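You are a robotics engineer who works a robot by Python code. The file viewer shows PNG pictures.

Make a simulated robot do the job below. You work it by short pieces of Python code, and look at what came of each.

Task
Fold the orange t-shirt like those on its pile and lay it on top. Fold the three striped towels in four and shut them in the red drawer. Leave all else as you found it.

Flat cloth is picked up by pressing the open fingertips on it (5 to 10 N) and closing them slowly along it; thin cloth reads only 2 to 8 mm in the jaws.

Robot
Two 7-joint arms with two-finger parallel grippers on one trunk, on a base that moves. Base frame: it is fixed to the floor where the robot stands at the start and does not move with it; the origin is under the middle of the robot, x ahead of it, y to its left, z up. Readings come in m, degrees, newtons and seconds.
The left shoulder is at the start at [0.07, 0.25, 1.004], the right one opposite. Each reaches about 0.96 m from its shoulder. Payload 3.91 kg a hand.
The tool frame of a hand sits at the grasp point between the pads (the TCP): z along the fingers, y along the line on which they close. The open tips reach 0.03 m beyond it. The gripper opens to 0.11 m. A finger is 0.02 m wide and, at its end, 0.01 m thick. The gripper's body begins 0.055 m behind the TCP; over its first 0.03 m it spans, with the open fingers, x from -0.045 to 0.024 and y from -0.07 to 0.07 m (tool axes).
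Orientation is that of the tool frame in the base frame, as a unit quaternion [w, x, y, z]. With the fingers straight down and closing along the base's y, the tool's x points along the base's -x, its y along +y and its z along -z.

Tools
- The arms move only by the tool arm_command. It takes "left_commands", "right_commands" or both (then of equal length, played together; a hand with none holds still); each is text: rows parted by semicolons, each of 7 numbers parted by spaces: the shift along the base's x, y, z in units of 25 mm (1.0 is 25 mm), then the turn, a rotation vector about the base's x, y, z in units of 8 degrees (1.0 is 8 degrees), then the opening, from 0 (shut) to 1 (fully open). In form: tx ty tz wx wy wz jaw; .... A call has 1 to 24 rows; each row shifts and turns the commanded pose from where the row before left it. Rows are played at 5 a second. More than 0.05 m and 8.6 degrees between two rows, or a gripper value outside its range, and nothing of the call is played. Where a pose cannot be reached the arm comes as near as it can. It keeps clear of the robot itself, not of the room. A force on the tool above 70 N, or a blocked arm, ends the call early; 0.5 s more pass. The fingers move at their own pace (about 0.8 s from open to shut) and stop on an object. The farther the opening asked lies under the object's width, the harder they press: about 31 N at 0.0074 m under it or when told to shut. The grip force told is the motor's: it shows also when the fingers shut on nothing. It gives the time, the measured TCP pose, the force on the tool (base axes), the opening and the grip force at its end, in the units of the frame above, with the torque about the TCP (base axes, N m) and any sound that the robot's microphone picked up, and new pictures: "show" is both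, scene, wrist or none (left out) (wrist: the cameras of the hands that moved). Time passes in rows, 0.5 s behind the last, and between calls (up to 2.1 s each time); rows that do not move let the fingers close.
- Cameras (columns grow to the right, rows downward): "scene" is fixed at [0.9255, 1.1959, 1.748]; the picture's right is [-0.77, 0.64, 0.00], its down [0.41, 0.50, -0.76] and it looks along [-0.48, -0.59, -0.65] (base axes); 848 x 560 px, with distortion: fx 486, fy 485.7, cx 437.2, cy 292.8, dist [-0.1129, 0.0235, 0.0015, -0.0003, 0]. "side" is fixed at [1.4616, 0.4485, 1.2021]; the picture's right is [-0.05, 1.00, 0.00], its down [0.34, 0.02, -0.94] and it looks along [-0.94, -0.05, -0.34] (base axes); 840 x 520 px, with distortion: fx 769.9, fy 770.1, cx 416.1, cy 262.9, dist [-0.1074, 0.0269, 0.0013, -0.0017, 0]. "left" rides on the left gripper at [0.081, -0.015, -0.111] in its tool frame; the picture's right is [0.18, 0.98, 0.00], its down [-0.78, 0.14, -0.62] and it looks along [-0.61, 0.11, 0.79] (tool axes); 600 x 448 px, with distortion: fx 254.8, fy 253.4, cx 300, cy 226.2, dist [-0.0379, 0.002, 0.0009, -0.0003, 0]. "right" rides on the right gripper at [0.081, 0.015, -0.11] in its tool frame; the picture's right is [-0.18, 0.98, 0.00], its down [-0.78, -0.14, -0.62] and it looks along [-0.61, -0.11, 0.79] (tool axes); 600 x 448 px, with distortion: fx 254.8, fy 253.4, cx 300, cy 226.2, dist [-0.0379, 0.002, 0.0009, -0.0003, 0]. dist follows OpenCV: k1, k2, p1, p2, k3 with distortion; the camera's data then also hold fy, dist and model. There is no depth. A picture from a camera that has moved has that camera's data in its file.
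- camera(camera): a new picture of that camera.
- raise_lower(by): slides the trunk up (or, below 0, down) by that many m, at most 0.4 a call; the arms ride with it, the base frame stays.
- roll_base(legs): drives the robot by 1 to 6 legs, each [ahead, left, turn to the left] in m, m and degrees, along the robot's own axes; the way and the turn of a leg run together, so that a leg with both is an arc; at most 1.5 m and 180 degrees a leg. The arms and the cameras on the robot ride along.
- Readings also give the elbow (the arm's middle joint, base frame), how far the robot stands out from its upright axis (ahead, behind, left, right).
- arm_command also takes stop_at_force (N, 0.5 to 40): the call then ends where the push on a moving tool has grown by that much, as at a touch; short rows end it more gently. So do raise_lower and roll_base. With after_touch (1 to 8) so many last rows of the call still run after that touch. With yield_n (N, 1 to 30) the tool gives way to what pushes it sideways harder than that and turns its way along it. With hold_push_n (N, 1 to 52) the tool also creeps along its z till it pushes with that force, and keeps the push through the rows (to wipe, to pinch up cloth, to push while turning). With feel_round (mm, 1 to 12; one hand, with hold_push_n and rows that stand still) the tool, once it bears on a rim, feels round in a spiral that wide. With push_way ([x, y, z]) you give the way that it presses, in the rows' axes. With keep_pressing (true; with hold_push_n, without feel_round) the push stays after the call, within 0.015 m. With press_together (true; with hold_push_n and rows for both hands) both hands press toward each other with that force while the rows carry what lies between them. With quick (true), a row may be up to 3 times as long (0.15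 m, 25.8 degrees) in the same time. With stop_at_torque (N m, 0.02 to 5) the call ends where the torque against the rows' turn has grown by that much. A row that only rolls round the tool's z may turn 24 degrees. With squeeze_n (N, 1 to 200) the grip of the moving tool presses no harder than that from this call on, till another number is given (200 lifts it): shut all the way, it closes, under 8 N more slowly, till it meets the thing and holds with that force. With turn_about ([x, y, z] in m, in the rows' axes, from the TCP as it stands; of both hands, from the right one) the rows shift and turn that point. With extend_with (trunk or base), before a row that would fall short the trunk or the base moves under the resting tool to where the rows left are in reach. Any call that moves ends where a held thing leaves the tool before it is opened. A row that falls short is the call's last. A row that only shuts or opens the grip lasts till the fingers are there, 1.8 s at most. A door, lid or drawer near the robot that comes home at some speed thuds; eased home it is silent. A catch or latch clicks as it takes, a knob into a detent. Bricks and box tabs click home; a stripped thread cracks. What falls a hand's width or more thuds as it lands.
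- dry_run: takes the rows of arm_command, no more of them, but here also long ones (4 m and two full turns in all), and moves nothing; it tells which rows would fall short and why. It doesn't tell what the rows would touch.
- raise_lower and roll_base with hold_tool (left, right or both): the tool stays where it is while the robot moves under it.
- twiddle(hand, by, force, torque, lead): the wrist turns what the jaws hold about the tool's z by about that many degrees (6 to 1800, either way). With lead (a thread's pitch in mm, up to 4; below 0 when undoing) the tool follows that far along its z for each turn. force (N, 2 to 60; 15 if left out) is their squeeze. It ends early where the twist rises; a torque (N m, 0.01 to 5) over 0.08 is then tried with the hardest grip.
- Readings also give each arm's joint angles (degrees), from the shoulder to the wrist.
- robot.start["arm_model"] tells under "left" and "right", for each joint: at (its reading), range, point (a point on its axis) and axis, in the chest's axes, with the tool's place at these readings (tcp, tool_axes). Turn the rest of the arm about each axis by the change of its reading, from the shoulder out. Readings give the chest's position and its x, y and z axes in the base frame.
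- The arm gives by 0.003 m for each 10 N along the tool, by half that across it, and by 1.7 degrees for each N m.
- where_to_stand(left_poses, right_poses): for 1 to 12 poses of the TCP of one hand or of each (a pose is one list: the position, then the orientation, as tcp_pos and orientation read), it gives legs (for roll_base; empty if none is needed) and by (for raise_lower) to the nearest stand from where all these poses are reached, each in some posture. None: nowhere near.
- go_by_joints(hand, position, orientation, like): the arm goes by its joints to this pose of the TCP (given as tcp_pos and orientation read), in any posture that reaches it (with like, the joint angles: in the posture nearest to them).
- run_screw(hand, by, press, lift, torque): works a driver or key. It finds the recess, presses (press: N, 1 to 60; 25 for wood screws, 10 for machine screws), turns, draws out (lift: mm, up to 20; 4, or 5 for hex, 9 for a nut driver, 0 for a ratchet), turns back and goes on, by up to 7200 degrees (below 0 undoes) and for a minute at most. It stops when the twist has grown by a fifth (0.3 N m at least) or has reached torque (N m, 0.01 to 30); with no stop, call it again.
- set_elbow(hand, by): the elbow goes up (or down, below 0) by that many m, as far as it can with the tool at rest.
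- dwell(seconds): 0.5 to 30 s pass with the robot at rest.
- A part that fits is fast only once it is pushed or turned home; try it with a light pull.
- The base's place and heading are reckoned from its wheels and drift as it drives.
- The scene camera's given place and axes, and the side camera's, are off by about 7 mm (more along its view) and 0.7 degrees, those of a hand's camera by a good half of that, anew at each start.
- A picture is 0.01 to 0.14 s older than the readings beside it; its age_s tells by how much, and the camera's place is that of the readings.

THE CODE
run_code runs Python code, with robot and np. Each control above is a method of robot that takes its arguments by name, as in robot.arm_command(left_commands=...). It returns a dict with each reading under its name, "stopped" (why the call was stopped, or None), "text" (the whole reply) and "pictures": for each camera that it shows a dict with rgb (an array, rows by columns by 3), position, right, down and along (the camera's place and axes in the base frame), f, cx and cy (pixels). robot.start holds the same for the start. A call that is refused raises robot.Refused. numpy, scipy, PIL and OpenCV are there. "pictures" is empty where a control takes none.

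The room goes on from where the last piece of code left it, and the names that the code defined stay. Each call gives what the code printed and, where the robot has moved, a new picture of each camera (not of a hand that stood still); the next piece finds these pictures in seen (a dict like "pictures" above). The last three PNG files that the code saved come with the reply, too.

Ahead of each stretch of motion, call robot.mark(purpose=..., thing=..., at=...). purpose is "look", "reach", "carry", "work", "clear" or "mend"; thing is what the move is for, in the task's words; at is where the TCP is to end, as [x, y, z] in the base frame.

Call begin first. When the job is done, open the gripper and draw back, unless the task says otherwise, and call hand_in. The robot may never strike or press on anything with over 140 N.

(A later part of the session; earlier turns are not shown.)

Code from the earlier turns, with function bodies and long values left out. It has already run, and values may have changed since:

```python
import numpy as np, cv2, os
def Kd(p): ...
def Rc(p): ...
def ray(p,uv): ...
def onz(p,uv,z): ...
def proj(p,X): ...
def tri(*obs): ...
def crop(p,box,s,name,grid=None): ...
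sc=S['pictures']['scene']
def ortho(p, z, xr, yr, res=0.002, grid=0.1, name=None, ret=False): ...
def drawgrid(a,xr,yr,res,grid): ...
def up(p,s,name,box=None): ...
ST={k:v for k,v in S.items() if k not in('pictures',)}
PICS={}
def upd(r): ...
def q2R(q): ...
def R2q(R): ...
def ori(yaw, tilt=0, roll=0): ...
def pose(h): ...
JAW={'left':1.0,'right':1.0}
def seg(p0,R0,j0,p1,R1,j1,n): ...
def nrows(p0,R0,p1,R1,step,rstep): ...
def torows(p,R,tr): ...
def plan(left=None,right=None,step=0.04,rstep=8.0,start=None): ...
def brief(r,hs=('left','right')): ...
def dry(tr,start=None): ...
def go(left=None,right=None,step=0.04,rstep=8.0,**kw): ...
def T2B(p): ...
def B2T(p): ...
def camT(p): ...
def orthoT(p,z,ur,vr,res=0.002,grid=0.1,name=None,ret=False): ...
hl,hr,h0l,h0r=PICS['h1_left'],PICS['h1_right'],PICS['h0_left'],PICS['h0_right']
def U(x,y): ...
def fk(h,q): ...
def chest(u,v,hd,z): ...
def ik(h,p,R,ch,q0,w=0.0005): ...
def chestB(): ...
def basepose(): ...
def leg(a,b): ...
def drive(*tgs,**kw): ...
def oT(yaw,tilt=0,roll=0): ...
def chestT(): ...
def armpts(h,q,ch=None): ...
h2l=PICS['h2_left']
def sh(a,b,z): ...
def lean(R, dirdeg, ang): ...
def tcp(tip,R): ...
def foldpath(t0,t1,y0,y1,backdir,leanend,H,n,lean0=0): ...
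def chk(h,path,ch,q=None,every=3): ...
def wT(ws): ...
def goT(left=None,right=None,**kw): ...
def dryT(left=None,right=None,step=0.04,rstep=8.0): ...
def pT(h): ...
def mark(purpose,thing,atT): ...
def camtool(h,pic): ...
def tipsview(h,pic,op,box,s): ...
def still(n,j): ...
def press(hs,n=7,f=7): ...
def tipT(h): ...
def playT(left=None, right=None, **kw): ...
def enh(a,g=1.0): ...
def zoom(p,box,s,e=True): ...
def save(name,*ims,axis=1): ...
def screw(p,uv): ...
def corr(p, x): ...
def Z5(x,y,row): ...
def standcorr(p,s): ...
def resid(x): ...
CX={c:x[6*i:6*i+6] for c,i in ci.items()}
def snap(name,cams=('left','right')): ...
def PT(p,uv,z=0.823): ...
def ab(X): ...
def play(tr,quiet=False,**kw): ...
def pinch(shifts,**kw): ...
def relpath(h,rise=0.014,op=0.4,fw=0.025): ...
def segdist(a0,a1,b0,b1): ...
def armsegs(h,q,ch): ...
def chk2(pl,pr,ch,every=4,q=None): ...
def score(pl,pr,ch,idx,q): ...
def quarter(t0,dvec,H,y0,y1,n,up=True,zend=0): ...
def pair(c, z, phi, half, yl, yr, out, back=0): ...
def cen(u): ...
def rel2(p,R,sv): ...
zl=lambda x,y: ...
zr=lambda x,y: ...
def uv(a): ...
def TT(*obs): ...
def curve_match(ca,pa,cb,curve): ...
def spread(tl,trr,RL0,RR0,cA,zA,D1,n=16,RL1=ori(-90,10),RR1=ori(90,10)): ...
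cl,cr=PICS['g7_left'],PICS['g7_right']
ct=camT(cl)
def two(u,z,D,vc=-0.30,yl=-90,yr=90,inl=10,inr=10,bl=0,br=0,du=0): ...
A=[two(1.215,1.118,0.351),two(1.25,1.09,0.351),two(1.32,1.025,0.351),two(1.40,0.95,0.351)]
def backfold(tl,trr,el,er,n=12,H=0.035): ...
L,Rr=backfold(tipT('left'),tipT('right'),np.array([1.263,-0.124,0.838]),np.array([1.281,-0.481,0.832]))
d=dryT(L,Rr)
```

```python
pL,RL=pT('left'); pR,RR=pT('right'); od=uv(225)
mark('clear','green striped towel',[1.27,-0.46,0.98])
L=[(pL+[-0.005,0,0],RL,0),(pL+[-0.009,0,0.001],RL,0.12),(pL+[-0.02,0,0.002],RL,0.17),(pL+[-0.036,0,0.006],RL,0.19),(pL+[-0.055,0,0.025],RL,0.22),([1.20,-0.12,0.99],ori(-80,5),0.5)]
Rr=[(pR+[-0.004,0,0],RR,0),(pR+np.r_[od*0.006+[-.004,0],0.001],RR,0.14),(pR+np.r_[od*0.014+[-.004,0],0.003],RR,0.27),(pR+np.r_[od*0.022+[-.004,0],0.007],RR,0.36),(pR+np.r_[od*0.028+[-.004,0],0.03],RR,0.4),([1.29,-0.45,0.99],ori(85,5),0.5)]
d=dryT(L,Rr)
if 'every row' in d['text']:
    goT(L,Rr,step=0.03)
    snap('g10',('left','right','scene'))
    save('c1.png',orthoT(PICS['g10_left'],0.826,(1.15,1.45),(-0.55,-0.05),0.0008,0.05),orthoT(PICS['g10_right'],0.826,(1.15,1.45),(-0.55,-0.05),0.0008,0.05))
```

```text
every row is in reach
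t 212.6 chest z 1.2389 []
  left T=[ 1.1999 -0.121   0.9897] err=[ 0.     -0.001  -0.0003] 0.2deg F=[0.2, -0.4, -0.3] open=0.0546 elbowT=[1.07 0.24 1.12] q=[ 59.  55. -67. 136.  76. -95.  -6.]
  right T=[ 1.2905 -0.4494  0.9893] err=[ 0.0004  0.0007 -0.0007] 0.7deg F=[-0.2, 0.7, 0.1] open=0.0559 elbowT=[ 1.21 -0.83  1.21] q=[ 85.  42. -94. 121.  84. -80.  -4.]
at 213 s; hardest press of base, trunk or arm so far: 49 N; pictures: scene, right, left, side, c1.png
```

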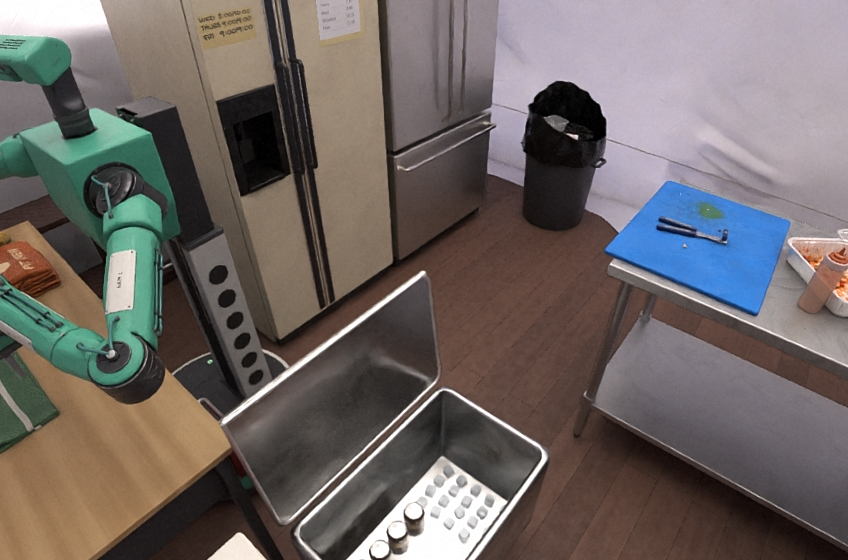

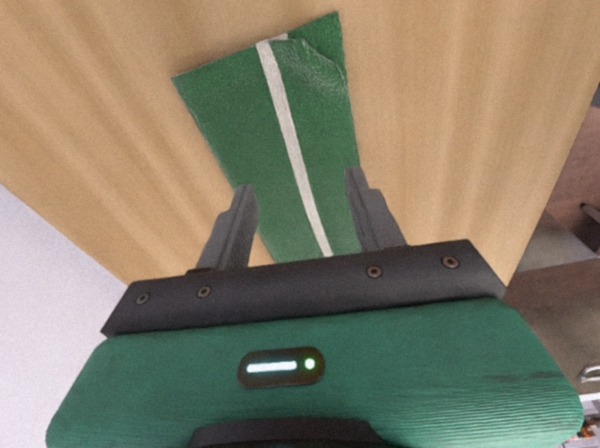

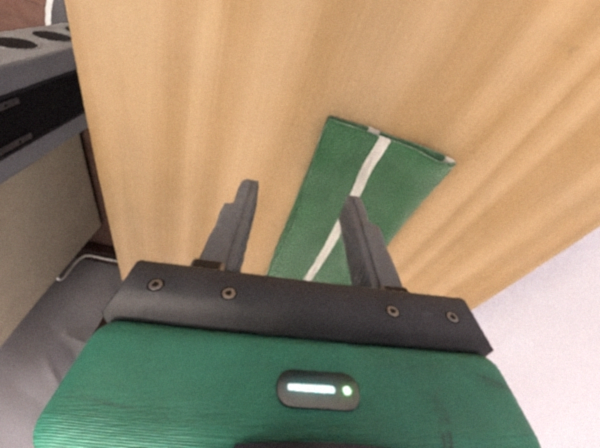

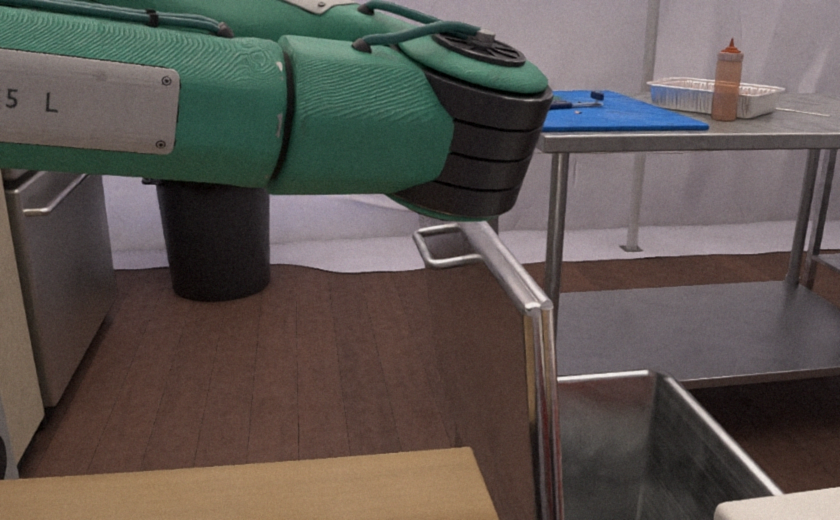

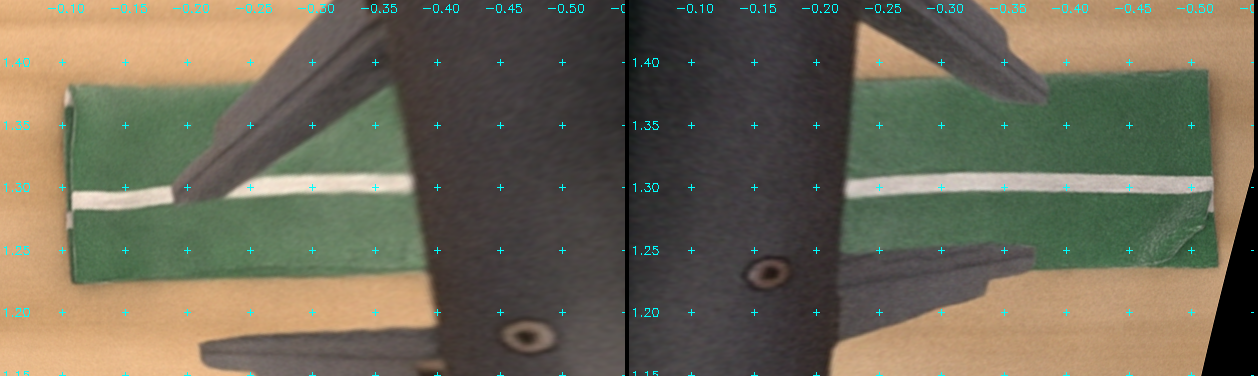

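```python
save('c1.png',zoom(PICS['g10_right'],(245,0,365,110),8))
save('c2.png',enh(orthoT(PICS['g10_right'],0.828,(1.22,1.34),(-0.54,-0.42),0.00015,0.02)))
```

```text
at 213 s; hardest press of base, trunk or arm so far: 49 N; pictures: c1.png, c2.png
```

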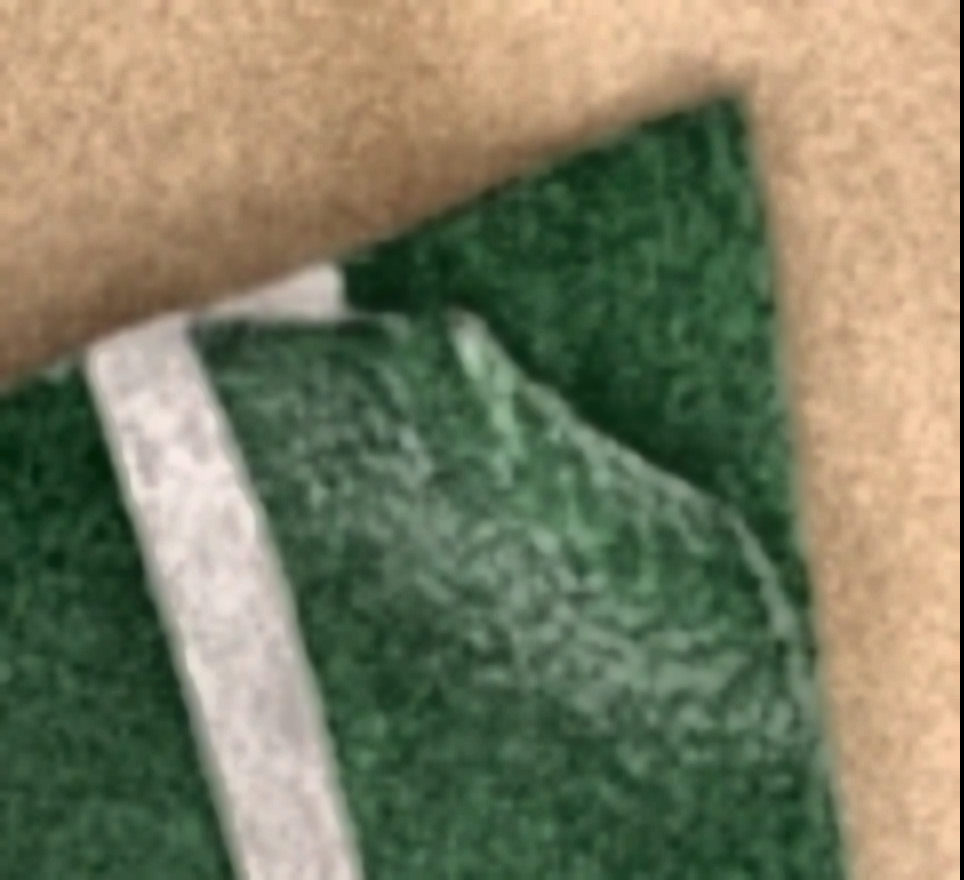

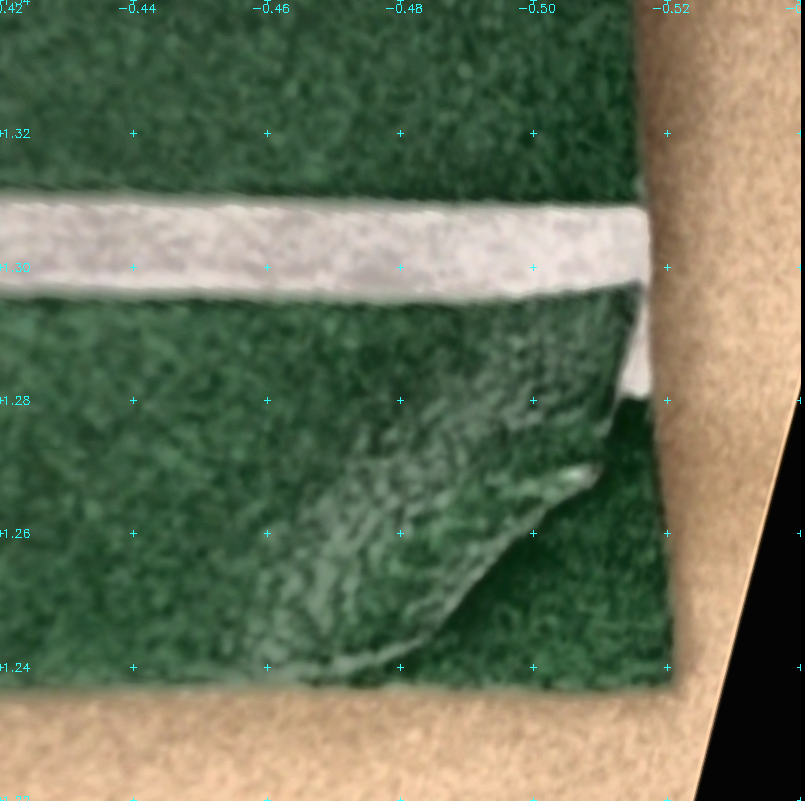

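```python
def lidgap(segs):
    # cooler lid as a plate with its handle
    pts=[np.array([u,0.325,z]) for u in np.arange(0.36,1.01,0.04) for z in(0.6,0.7,0.8,0.88,0.965)]+[np.array([u,0.275,z]) for u in(0.6,0.65,0.7,0.77) for z in(0.86,0.91)]
    pts=np.array(pts); s=np.linspace(0,1,20)[:,None]
    return min(np.linalg.norm((a+(b-a)*s)[:,None]-pts[None],axis=2).min()-r for a,b,r,_ in segs)
def chk3(h,path,ch,q):
    for w in path:
        q,e,er,el=ik(h,w[0],w[1],ch,q,0.002); print(' ',np.round(w[0],2),round(e,3),round(er),q.round(0),el.round(2),'lid',round(lidgap(armsegs(h,q,ch)),3))
    return q
ch=chest(0.66,-0.30,0,1.34)
for yaw in(-90,90):
    R=lean(ori(yaw),0,60); print(yaw)
    chk3('left',[([0.98,0.0,1.05],ori(yaw/2)),([0.86,0.08,0.9],lean(ori(yaw),0,25)),([0.87,0.108,0.76],lean(ori(yaw),0,50)),([0.925,0.108,0.715],R),([0.78,0.108,0.715],R),([0.62,0.108,0.715],R)],ch,ST['left_joint angles'])
chk3('left',[([1.31,-0.31,0.855],ori(0)),([1.2,-0.2,1.1],ori(0)),([0.9,0.05,1.1],ori(-45)),([0.8,0.11,0.9],ori(-90)),([0.72,0.11,0.7],ori(-90))],ch,ST['left_joint angles'])
```

```text
-90
  [0.98 0.   1.05] 0.009 2 [ 55.  75. -76. 142.  72. -85.  22.] [0.83 0.33 1.28] lid 0.257
  [0.86 0.08 0.9 ] 0.0 0 [  25.   90. -105.  140.  -19.  -52.   12.] [0.74 0.35 1.32] lid 0.127
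  [0.87 0.11 0.76] 0.0 0 [  14.   69. -108.  108.  -61.  -65.   48.] [0.76 0.32 1.18] lid 0.059
  [0.92 0.11 0.72] 0.0 0 [  15.   60. -106.   94.  -66.  -68.   55.] [0.78 0.29 1.13] lid 0.046
  [0.78 0.11 0.72] 0.0 0 [   2.   58. -111.   92.  -73.  -83.   59.] [0.73 0.28 1.11] lid 0.048
  [0.62 0.11 0.72] 0.0 0 [ -13.   51. -114.   79.  -77.  -98.   64.] [0.66 0.25 1.08] lid 0.055
90
  [0.98 0.   1.05] 0.009 2 [ 51.  75. -71. 142.  72. -87. 111.] [0.83 0.33 1.27] lid 0.249
  [0.86 0.08 0.9 ] 0.018 6 [  74.   99. -145.  140.   -0.  -42.  170.] [0.67 0.35 1.34] lid 0.144
  [0.87 0.11 0.76] 0.0 0 [-56.  26.   4. 108. -39.  -5. 155.] [0.44 0.13 1.12] lid 0.115
  [0.92 0.11 0.72] 0.0 0 [-43.  13.  10.  94. -41.  11. 145.] [0.48 0.04 1.04] lid 0.125
  [0.78 0.11 0.72] 0.0 0 [-55.   3.  20.  92. -37.  29. 135.] [ 0.42 -0.02  1.09] lid 0.125
  [0.62 0.11 0.72] 0.0 0 [-62.  -2.  27.  80. -32.  50. 125.] [ 0.39 -0.05  1.14] lid 0.136
  [ 1.31 -0.31  0.86] 0.0 0 [ 55.   3. -73.  55.  53. -81.  50.] [ 1.06 -0.04  1.12] lid 0.348
  [ 1.2 -0.2  1.1] 0.0 0 [  62.   28.  -63.  106.   69. -108.   69.] [1.06 0.12 1.18] lid 0.246
  [0.9  0.05 1.1 ] 0.046 13 [  94.   95. -109.  142.   91.  -84.    2.] [0.72 0.35 1.33] lid 0.252
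  [0.8  0.11 0.9 ] 0.0 0 [  70.   99. -141.  140.   26.  -49.  -26.] [0.68 0.35 1.34] lid 0.114
  [0.72 0.11 0.7 ] 0.0 0 [  29.   67. -128.  109.  -10.  -40.   21.] [0.8  0.31 1.19] lid 0.065
at 213 s; hardest press of base, trunk or arm so far: 49 N; pictures: none, as the robot has not moved
```

```python
RH=lean(ori(-90),0,60)
mark('reach','red drawer',[0.925,0.108,0.715])
r=drive((0.66,-0.30,0))
r=upd(robot.raise_lower(by=0.10)); print(pT('left')[0],pT('right')[0])
L=[([0.97,0.03,0.98],ori(-88),0.45),([0.875,0.085,0.88],lean(ori(-90),0,18),0.42),([0.855,0.105,0.80],lean(ori(-90),0,42),0.4),([0.862,0.108,0.752],RH,0.4)]
chk3('left',[(np.array(w[0]),w[1]) for w in L],chestT(),ST['left_joint angles'])
d=dryT(L)
if 'every row' in d['text']:
    goT(L,step=0.035)
    snap('d1',('left','scene','side'))
```

```text
legs [[-0.1516, 0.0432, -2.2]] stopped None now [ 0.659 -0.297  0.1  ]
[ 1.0531 -0.0943  1.089 ] [ 1.1321 -0.4265  1.0879]
  [0.97 0.03 0.98] 0.0 0 [ 45.  79. -79. 140.  58. -75. -24.] [0.8  0.34 1.27] lid 0.224
  [0.88 0.08 0.88] 0.0 0 [ 24.  88. -97. 137.  -1. -49.   1.] [0.74 0.35 1.31] lid 0.125
  [0.86 0.1  0.8 ] 0.0 0 [  11.   77. -102.  119.  -53.  -59.   39.] [0.75 0.34 1.23] lid 0.061
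  [0.86 0.11 0.75] 0.0 0 [   6.   66. -103.  102.  -71.  -73.   52.] [0.74 0.31 1.16] lid 0.057
every row is in reach
t 220.3 chest z 1.339 []
  left T=[0.8612 0.1086 0.7529] err=[-0.0009  0.0005  0.0009] 0.3deg F=[-1.6, 2.2, -1.0] open=0.0456 elbowT=[0.73 0.31 1.16] q=[  2.  66. -98. 102. -73. -72.  52.]
at 220 s; hardest press of base, trunk or arm so far: 49 N; pictures: scene, right, left, side
```

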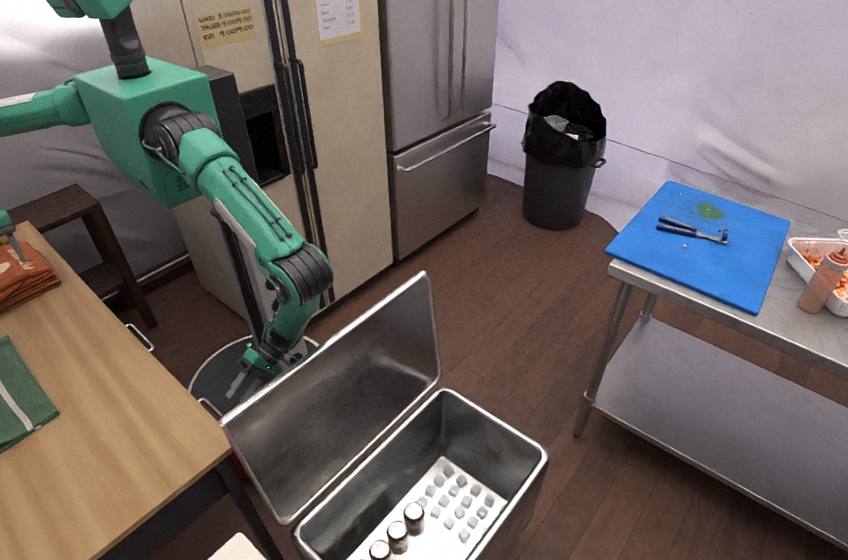

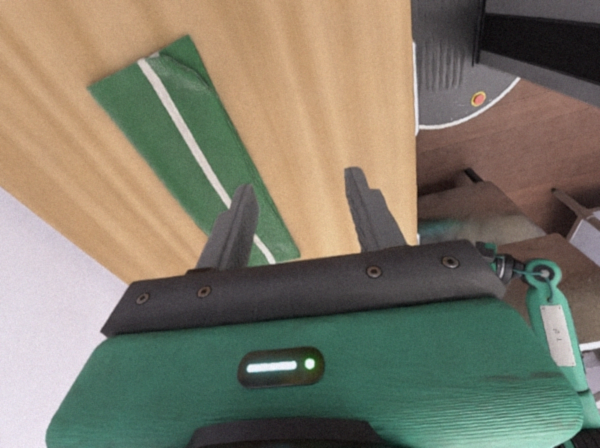

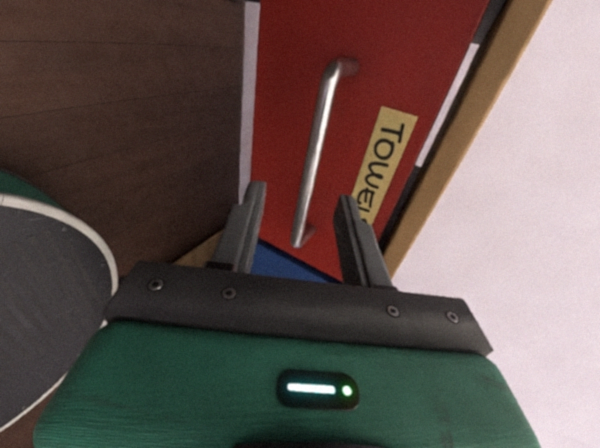

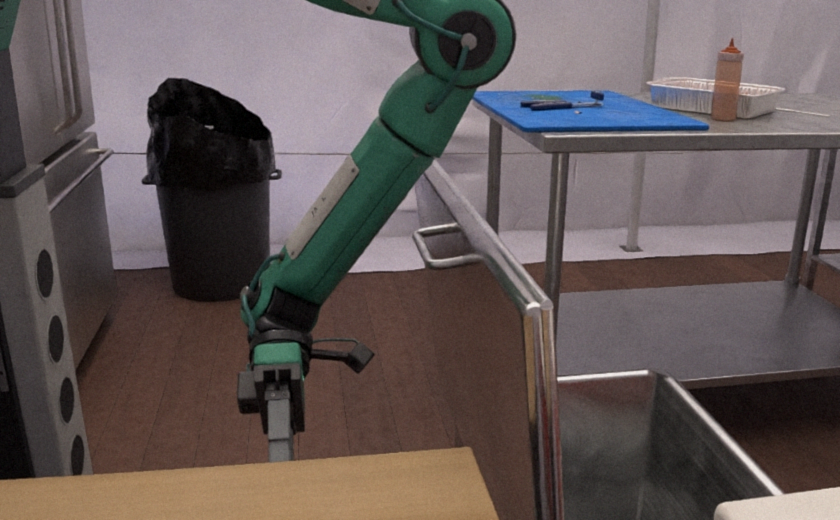

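```python
dl=PICS['d1_left']
st0=np.array([0.0102,0.0015,-0.0031])
old=lambda p,c: standcorr(corr(p,CX[c]),st0)
print(TT((dl,(332,69)),(old(hl,'left'),U(547,750)),(old(hr,'right'),U(267,851)),(old(h0l,'left'),U(614,395)),(corr(h2l,CX['left']),(412,14))))
print(TT((dl,(297,243)),(old(hl,'left'),U(653,768)),(old(hr,'right'),U(387,815)),(old(h0l,'left'),U(709,395)),(corr(sc,CX['scene']),(201,399))))
ct=camT(dl); o=ct['position']
for uvp in[(332,69),(314,165),(297,243),(348,66),(309,232)]:
    v=ray(ct,uvp); print(uvp,[(o+v*(uu-o[0])/v[0]).round(3) for uu in(0.93,0.94,0.97)])
for uvp in[(260,5),(252,180),(258,238),(488,5),(415,165),(553,0),(385,265)]:
    v=ray(ct,uvp); print(uvp,[(o+v*(uu-o[0])/v[0]).round(3) for uu in(0.965,0.975)])
```

```text
(array([0.935 , 0.1797, 0.7198]), [0.0018, 0.001, 0.0006, 0.0032, 0.0001])
(array([0.9354, 0.0263, 0.7216]), [0.0026, 0.0034, 0.0026, 0.006, 0.0021])
(332, 69) [array([0.93 , 0.179, 0.723]), array([0.94 , 0.178, 0.719]), array([0.97 , 0.175, 0.706])]
(314, 165) [array([0.93 , 0.115, 0.726]), array([0.94 , 0.11 , 0.721]), array([0.97 , 0.096, 0.709])]
(297, 243) [array([0.93 , 0.034, 0.726]), array([0.94 , 0.025, 0.722]), array([ 0.97 , -0.004,  0.71 ])]
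(348, 66) [array([0.93 , 0.182, 0.733]), array([0.94 , 0.182, 0.729]), array([0.97 , 0.18 , 0.718])]
(309, 232) [array([0.93 , 0.053, 0.735]), array([0.94 , 0.045, 0.732]), array([0.97 , 0.019, 0.721])]
(260, 5) [array([0.965, 0.206, 0.638]), array([0.975, 0.206, 0.631])]
(252, 180) [array([0.965, 0.054, 0.643]), array([0.975, 0.047, 0.636])]
(258, 238) [array([ 0.965, -0.023,  0.659]), array([ 0.975, -0.034,  0.652])]
(488, 5) [array([0.965, 0.226, 0.79 ]), array([0.975, 0.227, 0.79 ])]
(415, 165) [array([0.965, 0.129, 0.791]), array([0.975, 0.126, 0.791])]
(553, 0) [array([0.965, 0.232, 0.818]), array([0.975, 0.234, 0.819])]
(385, 265) [array([0.965, 0.03 , 0.807]), array([0.975, 0.021, 0.807])]
at 220 s; hardest press of base, trunk or arm so far: 49 N; pictures: none, as the robot has not moved
```

```python
g=np.array([0.923,0.103,0.7295])
goT([(g-0.03*RH.apply([0,0,1]),RH,0.34),(g,RH,0.33)],step=0.02)
r=upd(robot.arm_command(left_commands='; '.join(f'0 0 0 0 0 0 {j}' for j in(0.15,0,0)))); JAW['left']=0.; brief(r,('left',))
if 0.005<r['left_opening']<0.02:
    mark('work','red drawer',g-[0.30,0,0])
    r=goT([(g-[0.012,0,0],),(g-[0.03,0,0],),(g-[0.055,0,0],),(g-[0.20,0,0],)],step=0.022,yield_n=8)
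    print(r['text'])
    snap('d2',('left','scene','right'))
```

```text
t 221.6 chest z 1.3381 []
  left T=[0.9236 0.1025 0.729 ] err=[ 0.0007 -0.0004 -0.0005] 0.3deg F=[-1.3, 2.5, -0.6] open=0.0376 elbowT=[0.75 0.3  1.14] q=[  8.  63. -96.  98. -68. -66.  51.]
t=222.7 stopped=None
  left: p=[0.8849, 0.2785, 0.7279] F=[-3.8, 1.4, -1.4] open=0.0117 grip=31.2 elbow=[0.6819, 0.438, 1.139] q=[7.9, 62.7, -96.3, 98.2, -67.3, -65.6, 50.7]
t 225.4 chest z 1.3384 []
  left T=[0.7258 0.1009 0.729 ] err=[ 0.0032 -0.0016 -0.0005] 0.5deg F=[0.4, -3.4, -6.6] open=0.0117 elbowT=[0.68 0.29 1.12] q=[ -11.   59. -100.   93.  -80.  -84.   57.]
clock: 225.4
left_tcp_pos: [0.6928, 0.2387, 0.729]
left_orientation: [0.318, 0.547, 0.674, 0.382]
left_contact_force: [0.4, -3.4, -6.6]
left_moment: [-0.46, -0.25, -0.26]
left_opening: 0.0117
left_gripper_force: 30.9
left_joint angles: [-10.6, 59.2, -100.4, 92.9, -79.7, -84.0, 57.2]
left_elbow: [0.6159, 0.412, 1.1211]
right_tcp_pos: [1.1919, -0.1998, 1.0895]
right_orientation: [-0.027, 0.734, -0.678, -0.032]
right_contact_force: [0.1, 0.3, 0.3]
right_moment: [-0.04, 0.0, 0.02]
right_opening: 0.0559
right_gripper_force: 0.0
right_joint angles: [85.6, 42.1, -94.6, 120.7, 83.8, -80.4, -4.4]
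right_elbow: [1.173, -0.586, 1.3133]
left joints allow a turn about the tool's z of: [230.0, -110.0]
trunk travel left (down, up): [-0.774, 0.166]
robot x, y, heading: [0.7037, -0.1649, 11.2]
stands out: [0.53, 0.29, 0.66, 0.57]
chest position: [0.7056, -0.1633, 1.3384]
chest axes: [[0.9812, 0.1932, -0.0019], [-0.1932, 0.9812, -0.0009], [0.0017, 0.0012, 1.0]]
hardest press of base, trunk or arm so far: 49 N
stops so far: 2
at 225 s; hardest press of base, trunk or arm so far: 49 N; pictures: scene, left, side
```

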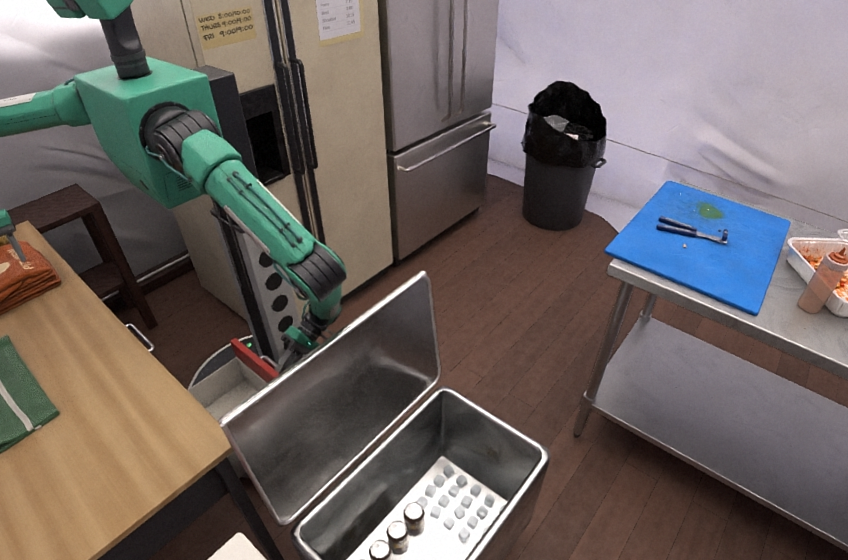

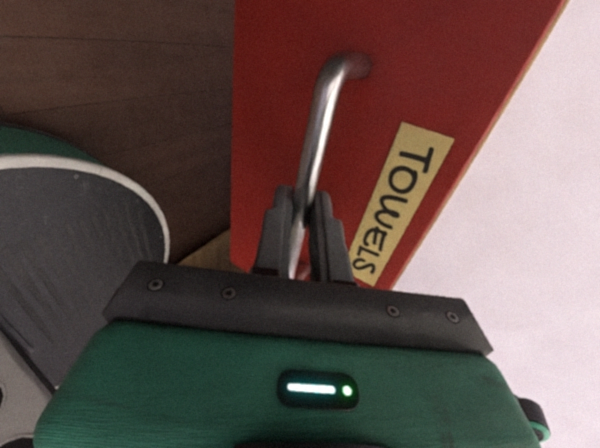

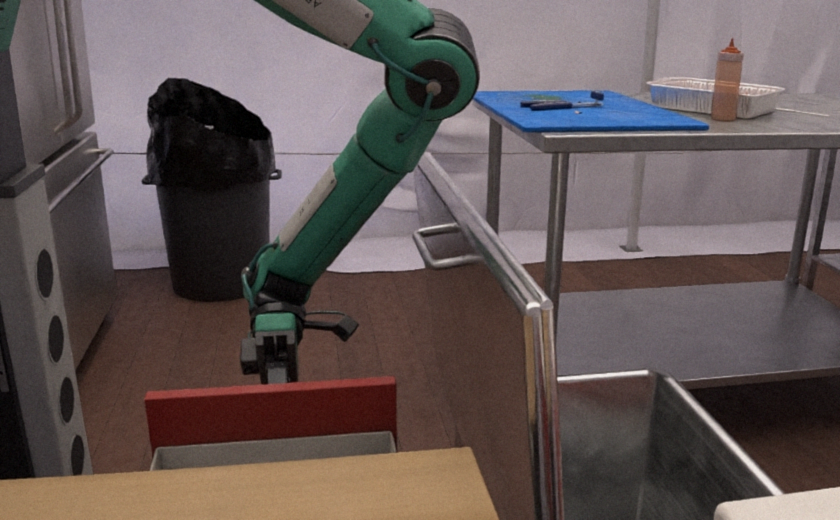

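```python
p,R=pT('left')
L=[(p+[-0.15,-0.001,-0.0012],)]
chk3('left',[(L[0][0],R)],chestT(),ST['left_joint angles'])
mark('work','red drawer',L[0][0])
r=goT(L,step=0.015,stop_at_force=10)
snap('d3',('left','scene','side'))
save('c1.png',zoom(PICS['d3_scene'],(170,290,340,450),5,False))
```

```text
[0.58 0.1  0.73] 0.0 0 [ -23.   51. -104.   79.  -84.  -97.   64.] [0.62 0.25 1.09] lid 0.078
t 231.9 chest z 1.3383 []
  left T=[0.5757 0.0982 0.7297] err=[ 0.0002 -0.0016  0.0019] 0.4deg F=[2.9, -5.1, -0.7] open=0.0117 elbowT=[0.62 0.25 1.09] q=[ -23.   50. -103.   78.  -84.  -97.   64.]
at 232 s; hardest press of base, trunk or arm so far: 49 N; pictures: scene, left, side, c1.png
```

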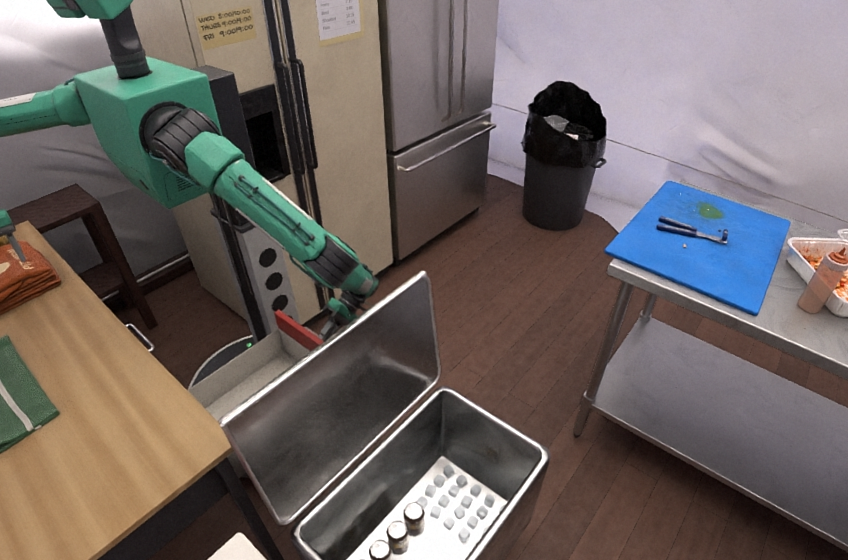

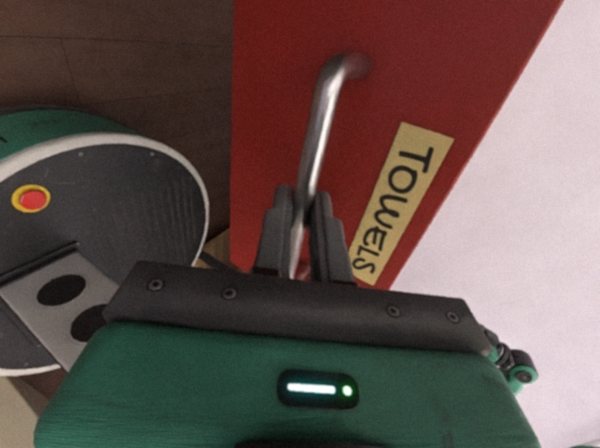

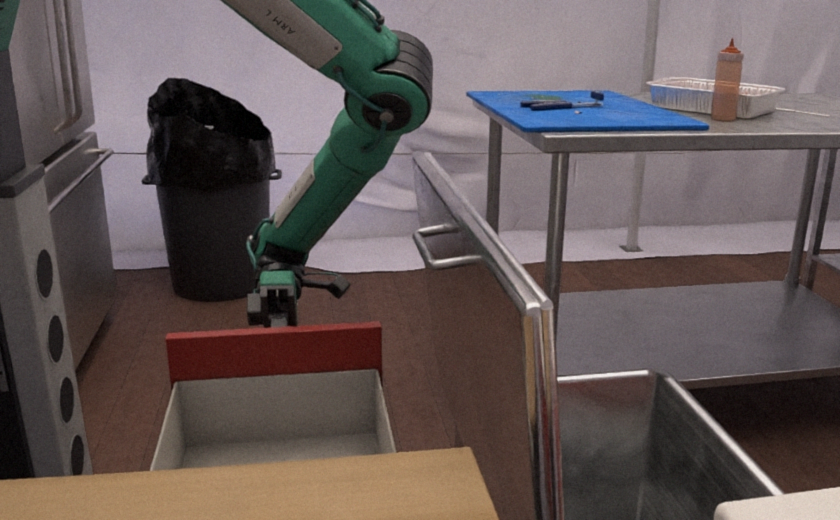

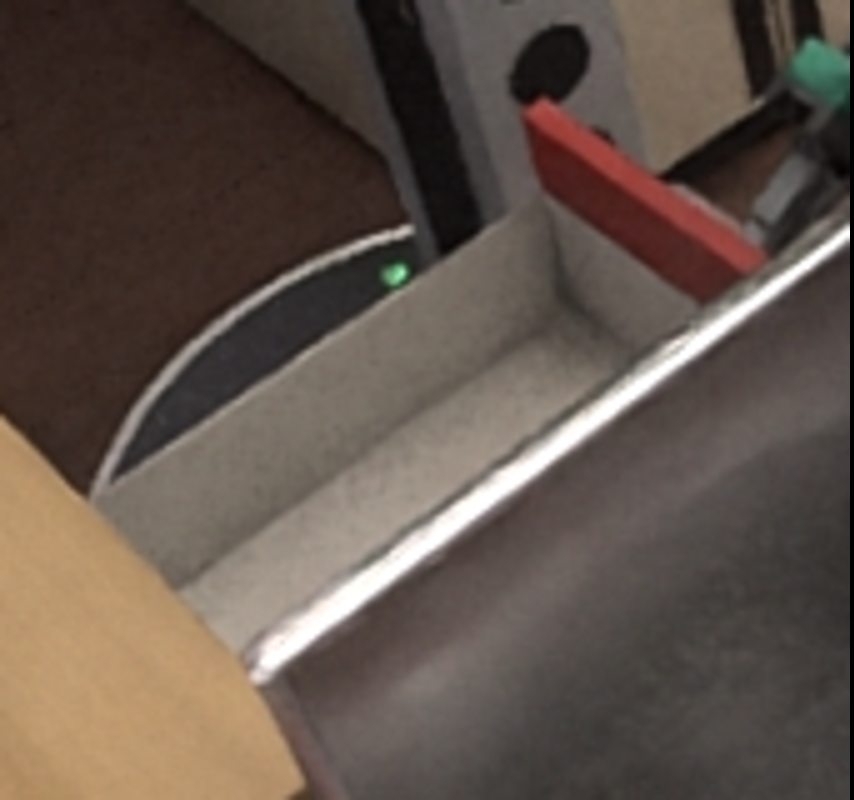

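```python
snap('e0',('scene','side','left','right'))
crop(PICS['e0_scene'],(200,80,720,520),2.2,'a.png',grid=40)
crop(PICS['e0_side'],(0,0,840,520),1.5,'b.png',grid=50)
save('c.png',PICS['e0_left']['rgb'],PICS['e0_right']['rgb'])
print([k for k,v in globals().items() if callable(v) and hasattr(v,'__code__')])
```

```text
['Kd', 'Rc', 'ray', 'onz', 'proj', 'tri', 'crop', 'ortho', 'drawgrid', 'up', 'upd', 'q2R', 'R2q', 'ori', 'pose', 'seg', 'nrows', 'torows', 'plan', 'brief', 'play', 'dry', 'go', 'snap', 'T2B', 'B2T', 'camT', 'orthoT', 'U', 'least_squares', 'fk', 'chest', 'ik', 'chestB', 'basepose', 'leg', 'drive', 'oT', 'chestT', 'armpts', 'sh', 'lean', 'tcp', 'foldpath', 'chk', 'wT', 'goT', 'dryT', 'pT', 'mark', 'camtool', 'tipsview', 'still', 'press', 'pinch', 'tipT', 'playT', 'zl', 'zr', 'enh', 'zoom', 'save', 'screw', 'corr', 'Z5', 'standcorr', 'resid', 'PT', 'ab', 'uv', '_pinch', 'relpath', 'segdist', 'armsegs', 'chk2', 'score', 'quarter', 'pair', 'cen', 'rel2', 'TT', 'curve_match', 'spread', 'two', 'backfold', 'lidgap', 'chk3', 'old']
at 232 s; hardest press of base, trunk or arm so far: 49 N; pictures: a.png, b.png, c.png
```

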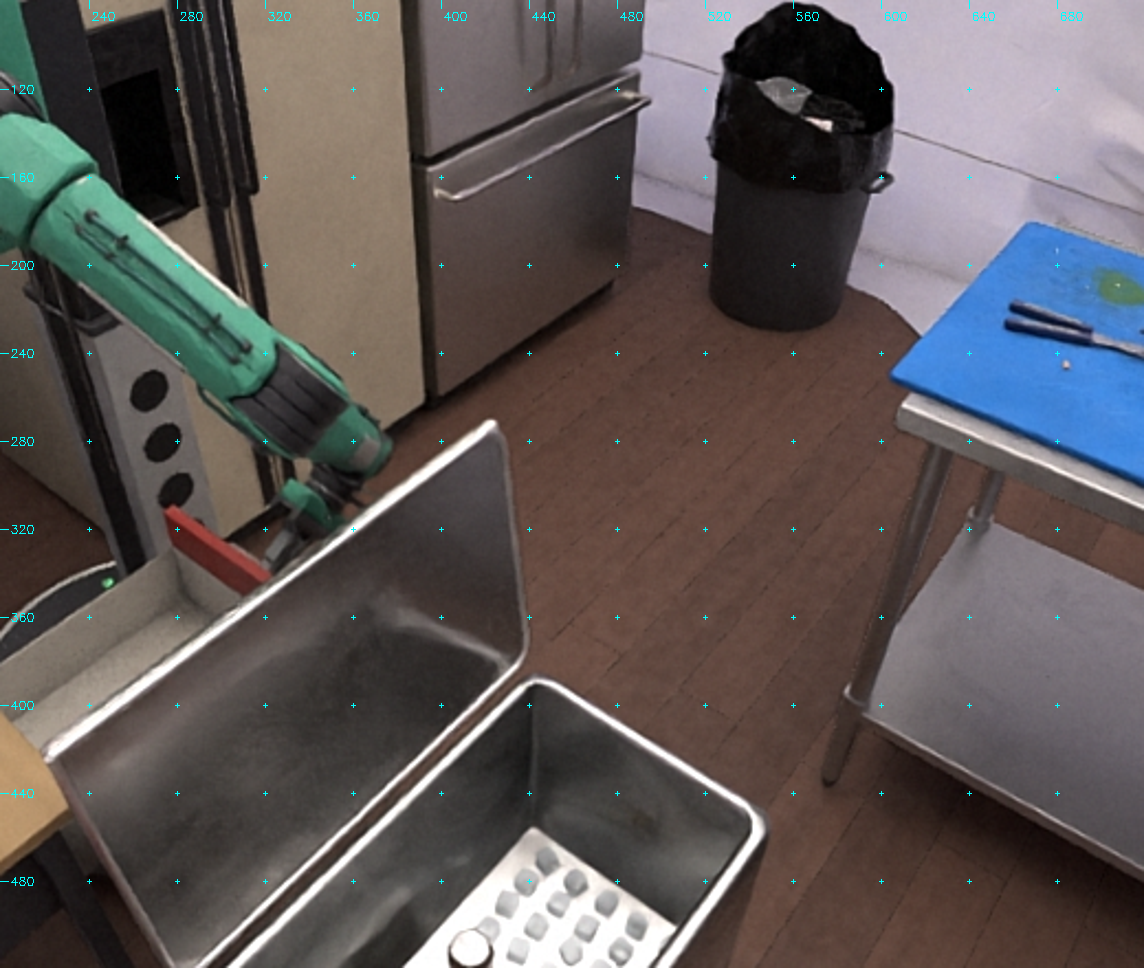

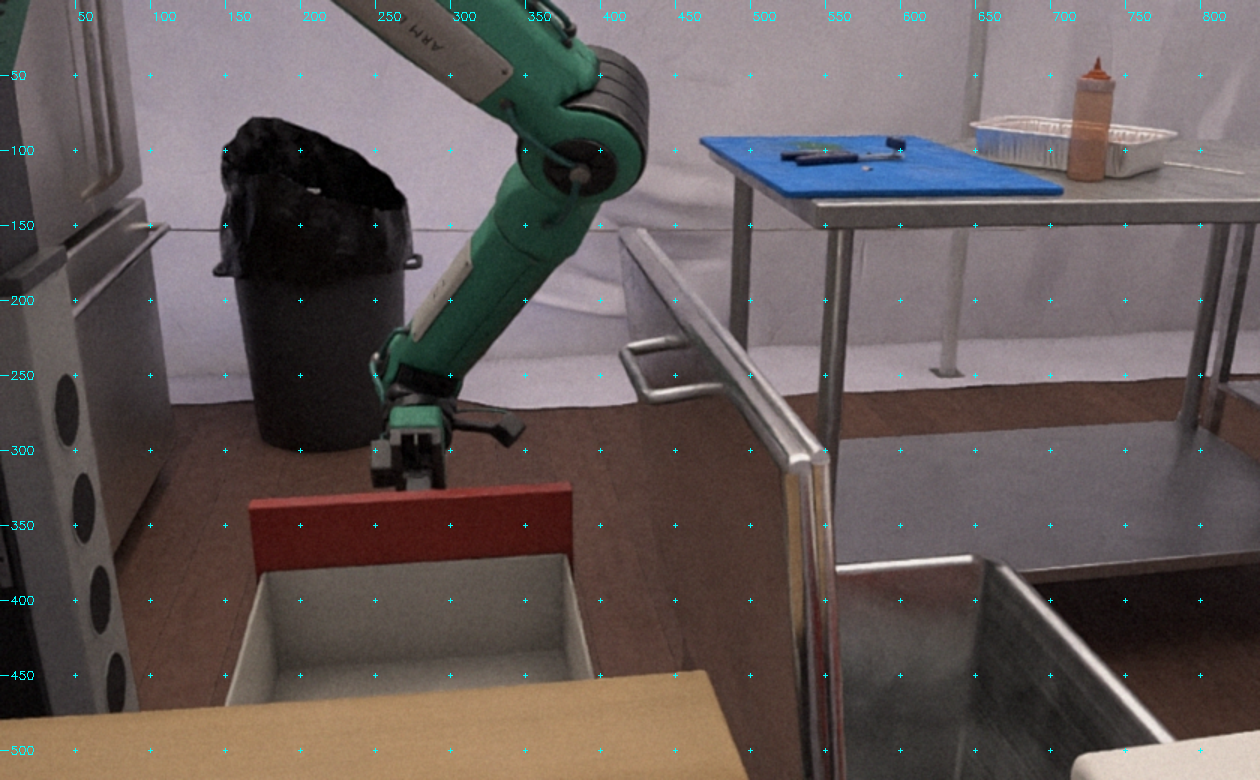

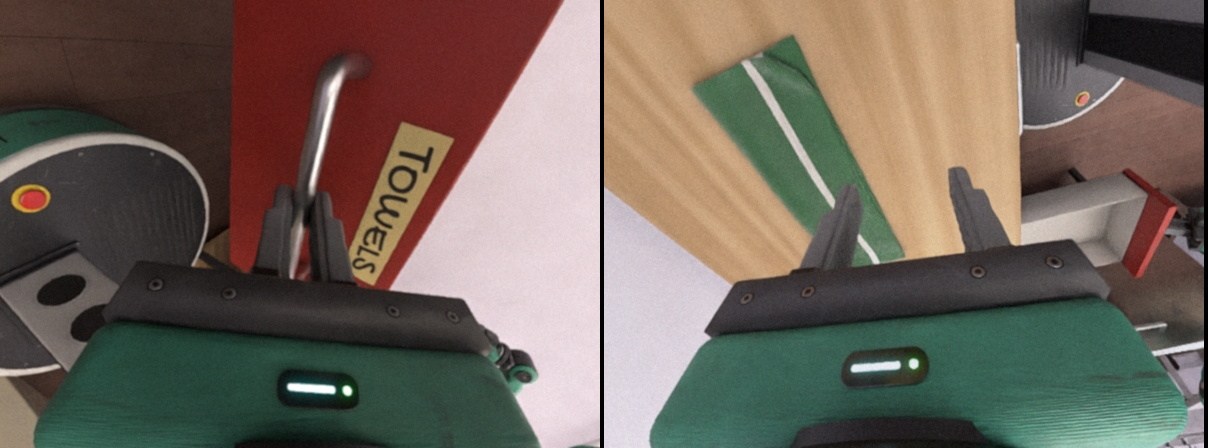

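```python
crop(PICS['e0_scene'],(0,100,400,500),2.6,'a.png',grid=20)
crop(PICS['e0_side'],(130,300,420,500),4,'b.png',grid=20)
crop(PICS['e0_right'],(400,140,600,320),5,'c.png',grid=20)
```

```text
at 232 s; hardest press of base, trunk or arm so far: 49 N; pictures: a.png, b.png, c.png
```

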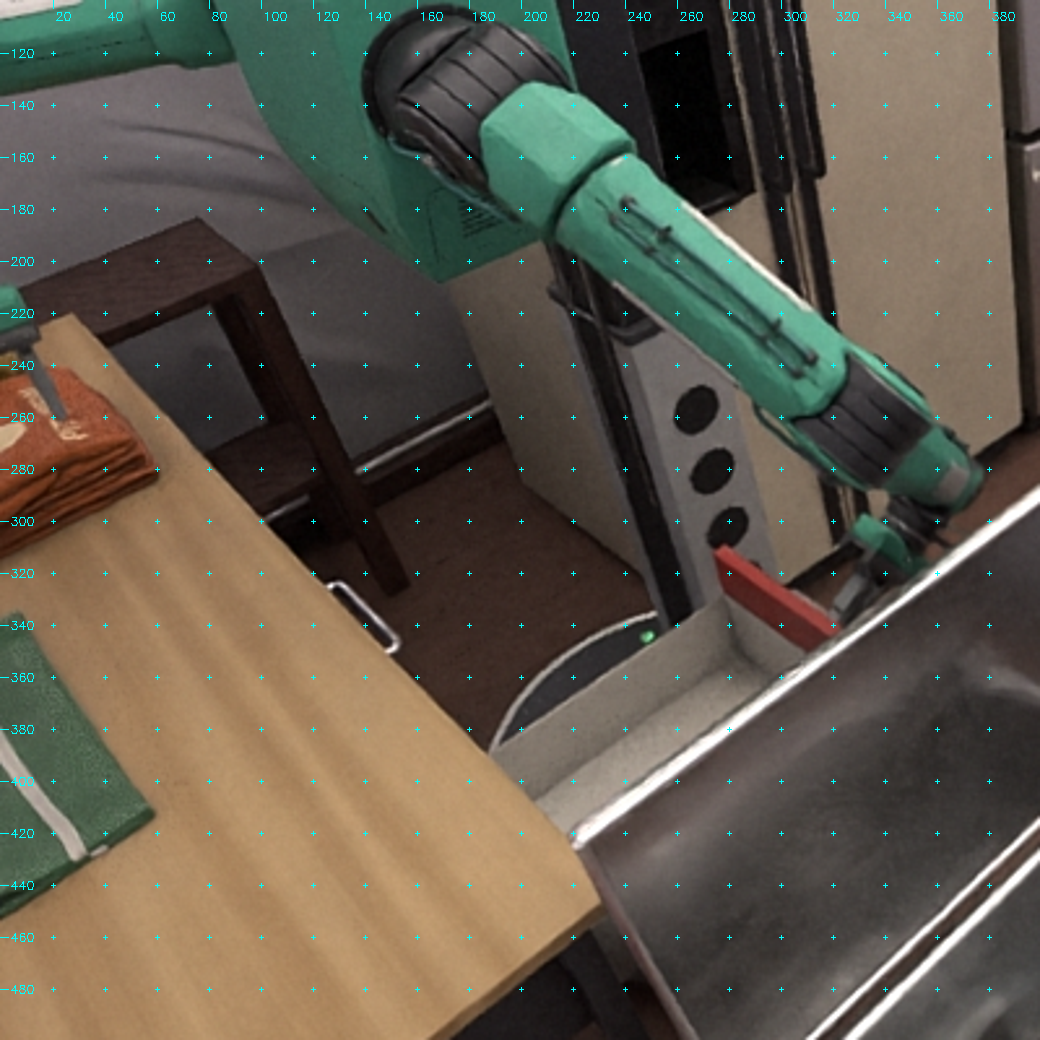

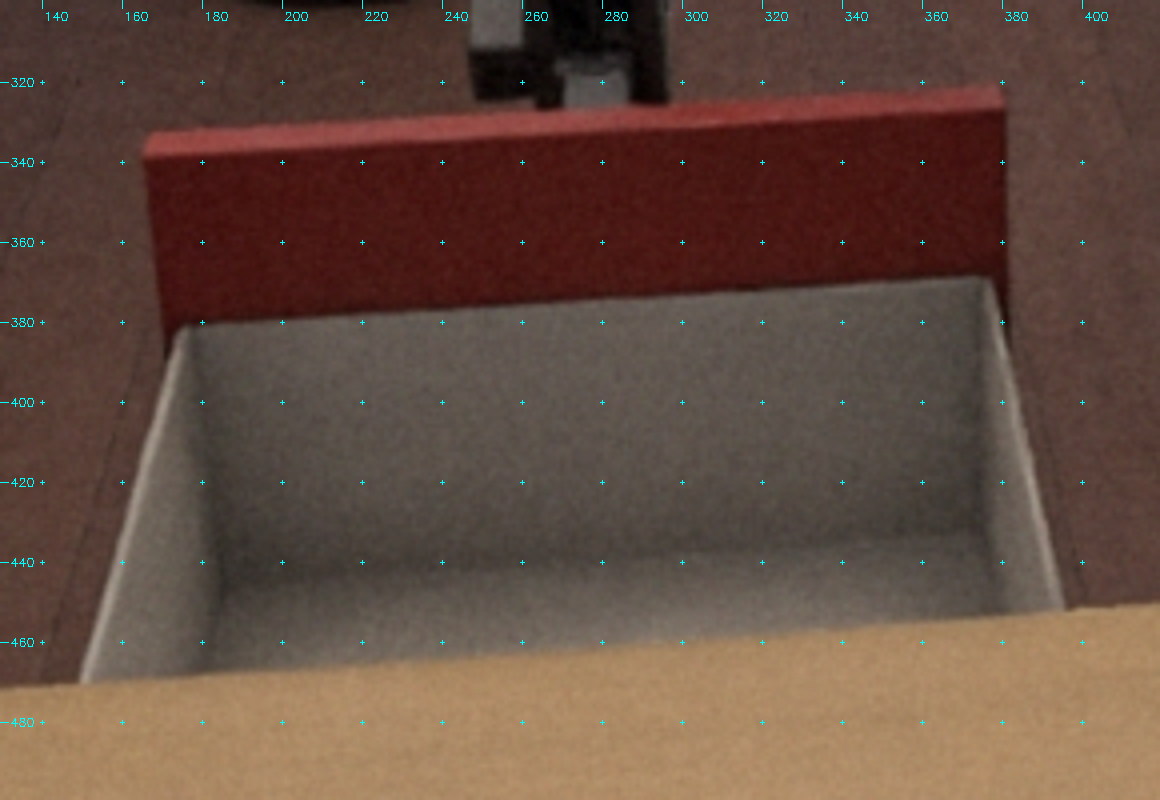

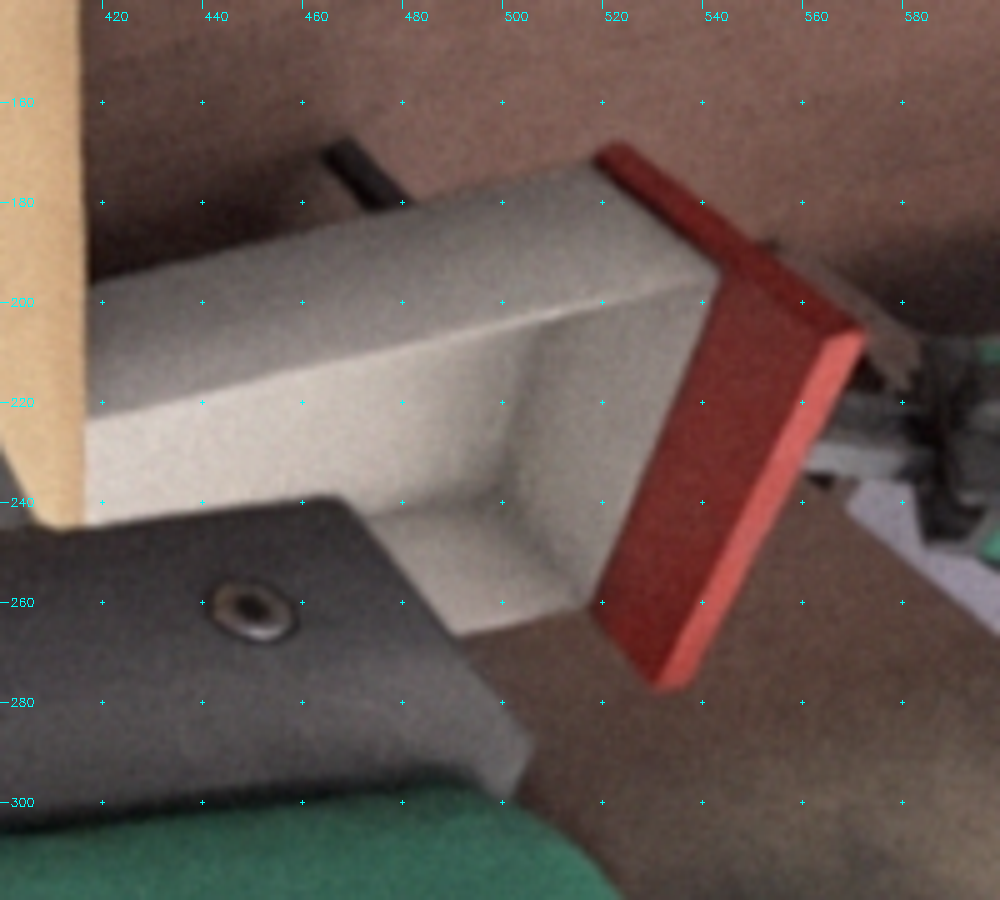

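```python
S,D_,Rr_=PICS['e0_scene'],PICS['e0_side'],PICS['e0_right']
print('right top',TT((S,(278.5,328)),(D_,(175.5,381)),(Rr_,(543,194))))
print('right floor',TT((S,(281,352)),(D_,(184,446))))
print('left top',TT((D_,(377,369)),(Rr_,(517.5,260.5))))
print('left floor',TT((D_,(376,433)),(Rr_,(501,239))))
print('panel top r',TT((S,(274,312)),(D_,(165.5,339)),(Rr_,(566,207.5))))
print('panel top l',TT((D_,(380.5,326)),(Rr_,(531,277.5))))
a=orthoT(S,0.826,(1.15,1.5),(-0.6,-0.02),0.001,0.05)
b=orthoT(Rr_,0.826,(1.15,1.5),(-0.6,-0.02),0.001,0.05)
save('a.png',a,b,axis=0)
```

```text
right top (array([ 0.6412, -0.026 ,  0.7297]), [0.0053, 0.0047, 0.008])
right floor (array([ 0.6503, -0.025 ,  0.641 ]), [0.0032, 0.0032])
left top (array([0.6449, 0.2245, 0.7335]), [0.0022, 0.0022])
left floor (array([0.6447, 0.2223, 0.6421]), [0.0015, 0.0015])
panel top r (array([ 0.6372, -0.0322,  0.7886]), [0.0047, 0.0035, 0.006])
panel top l (array([0.6418, 0.2303, 0.7921]), [0.0022, 0.0022])
at 232 s; hardest press of base, trunk or arm so far: 49 N; pictures: a.png
```

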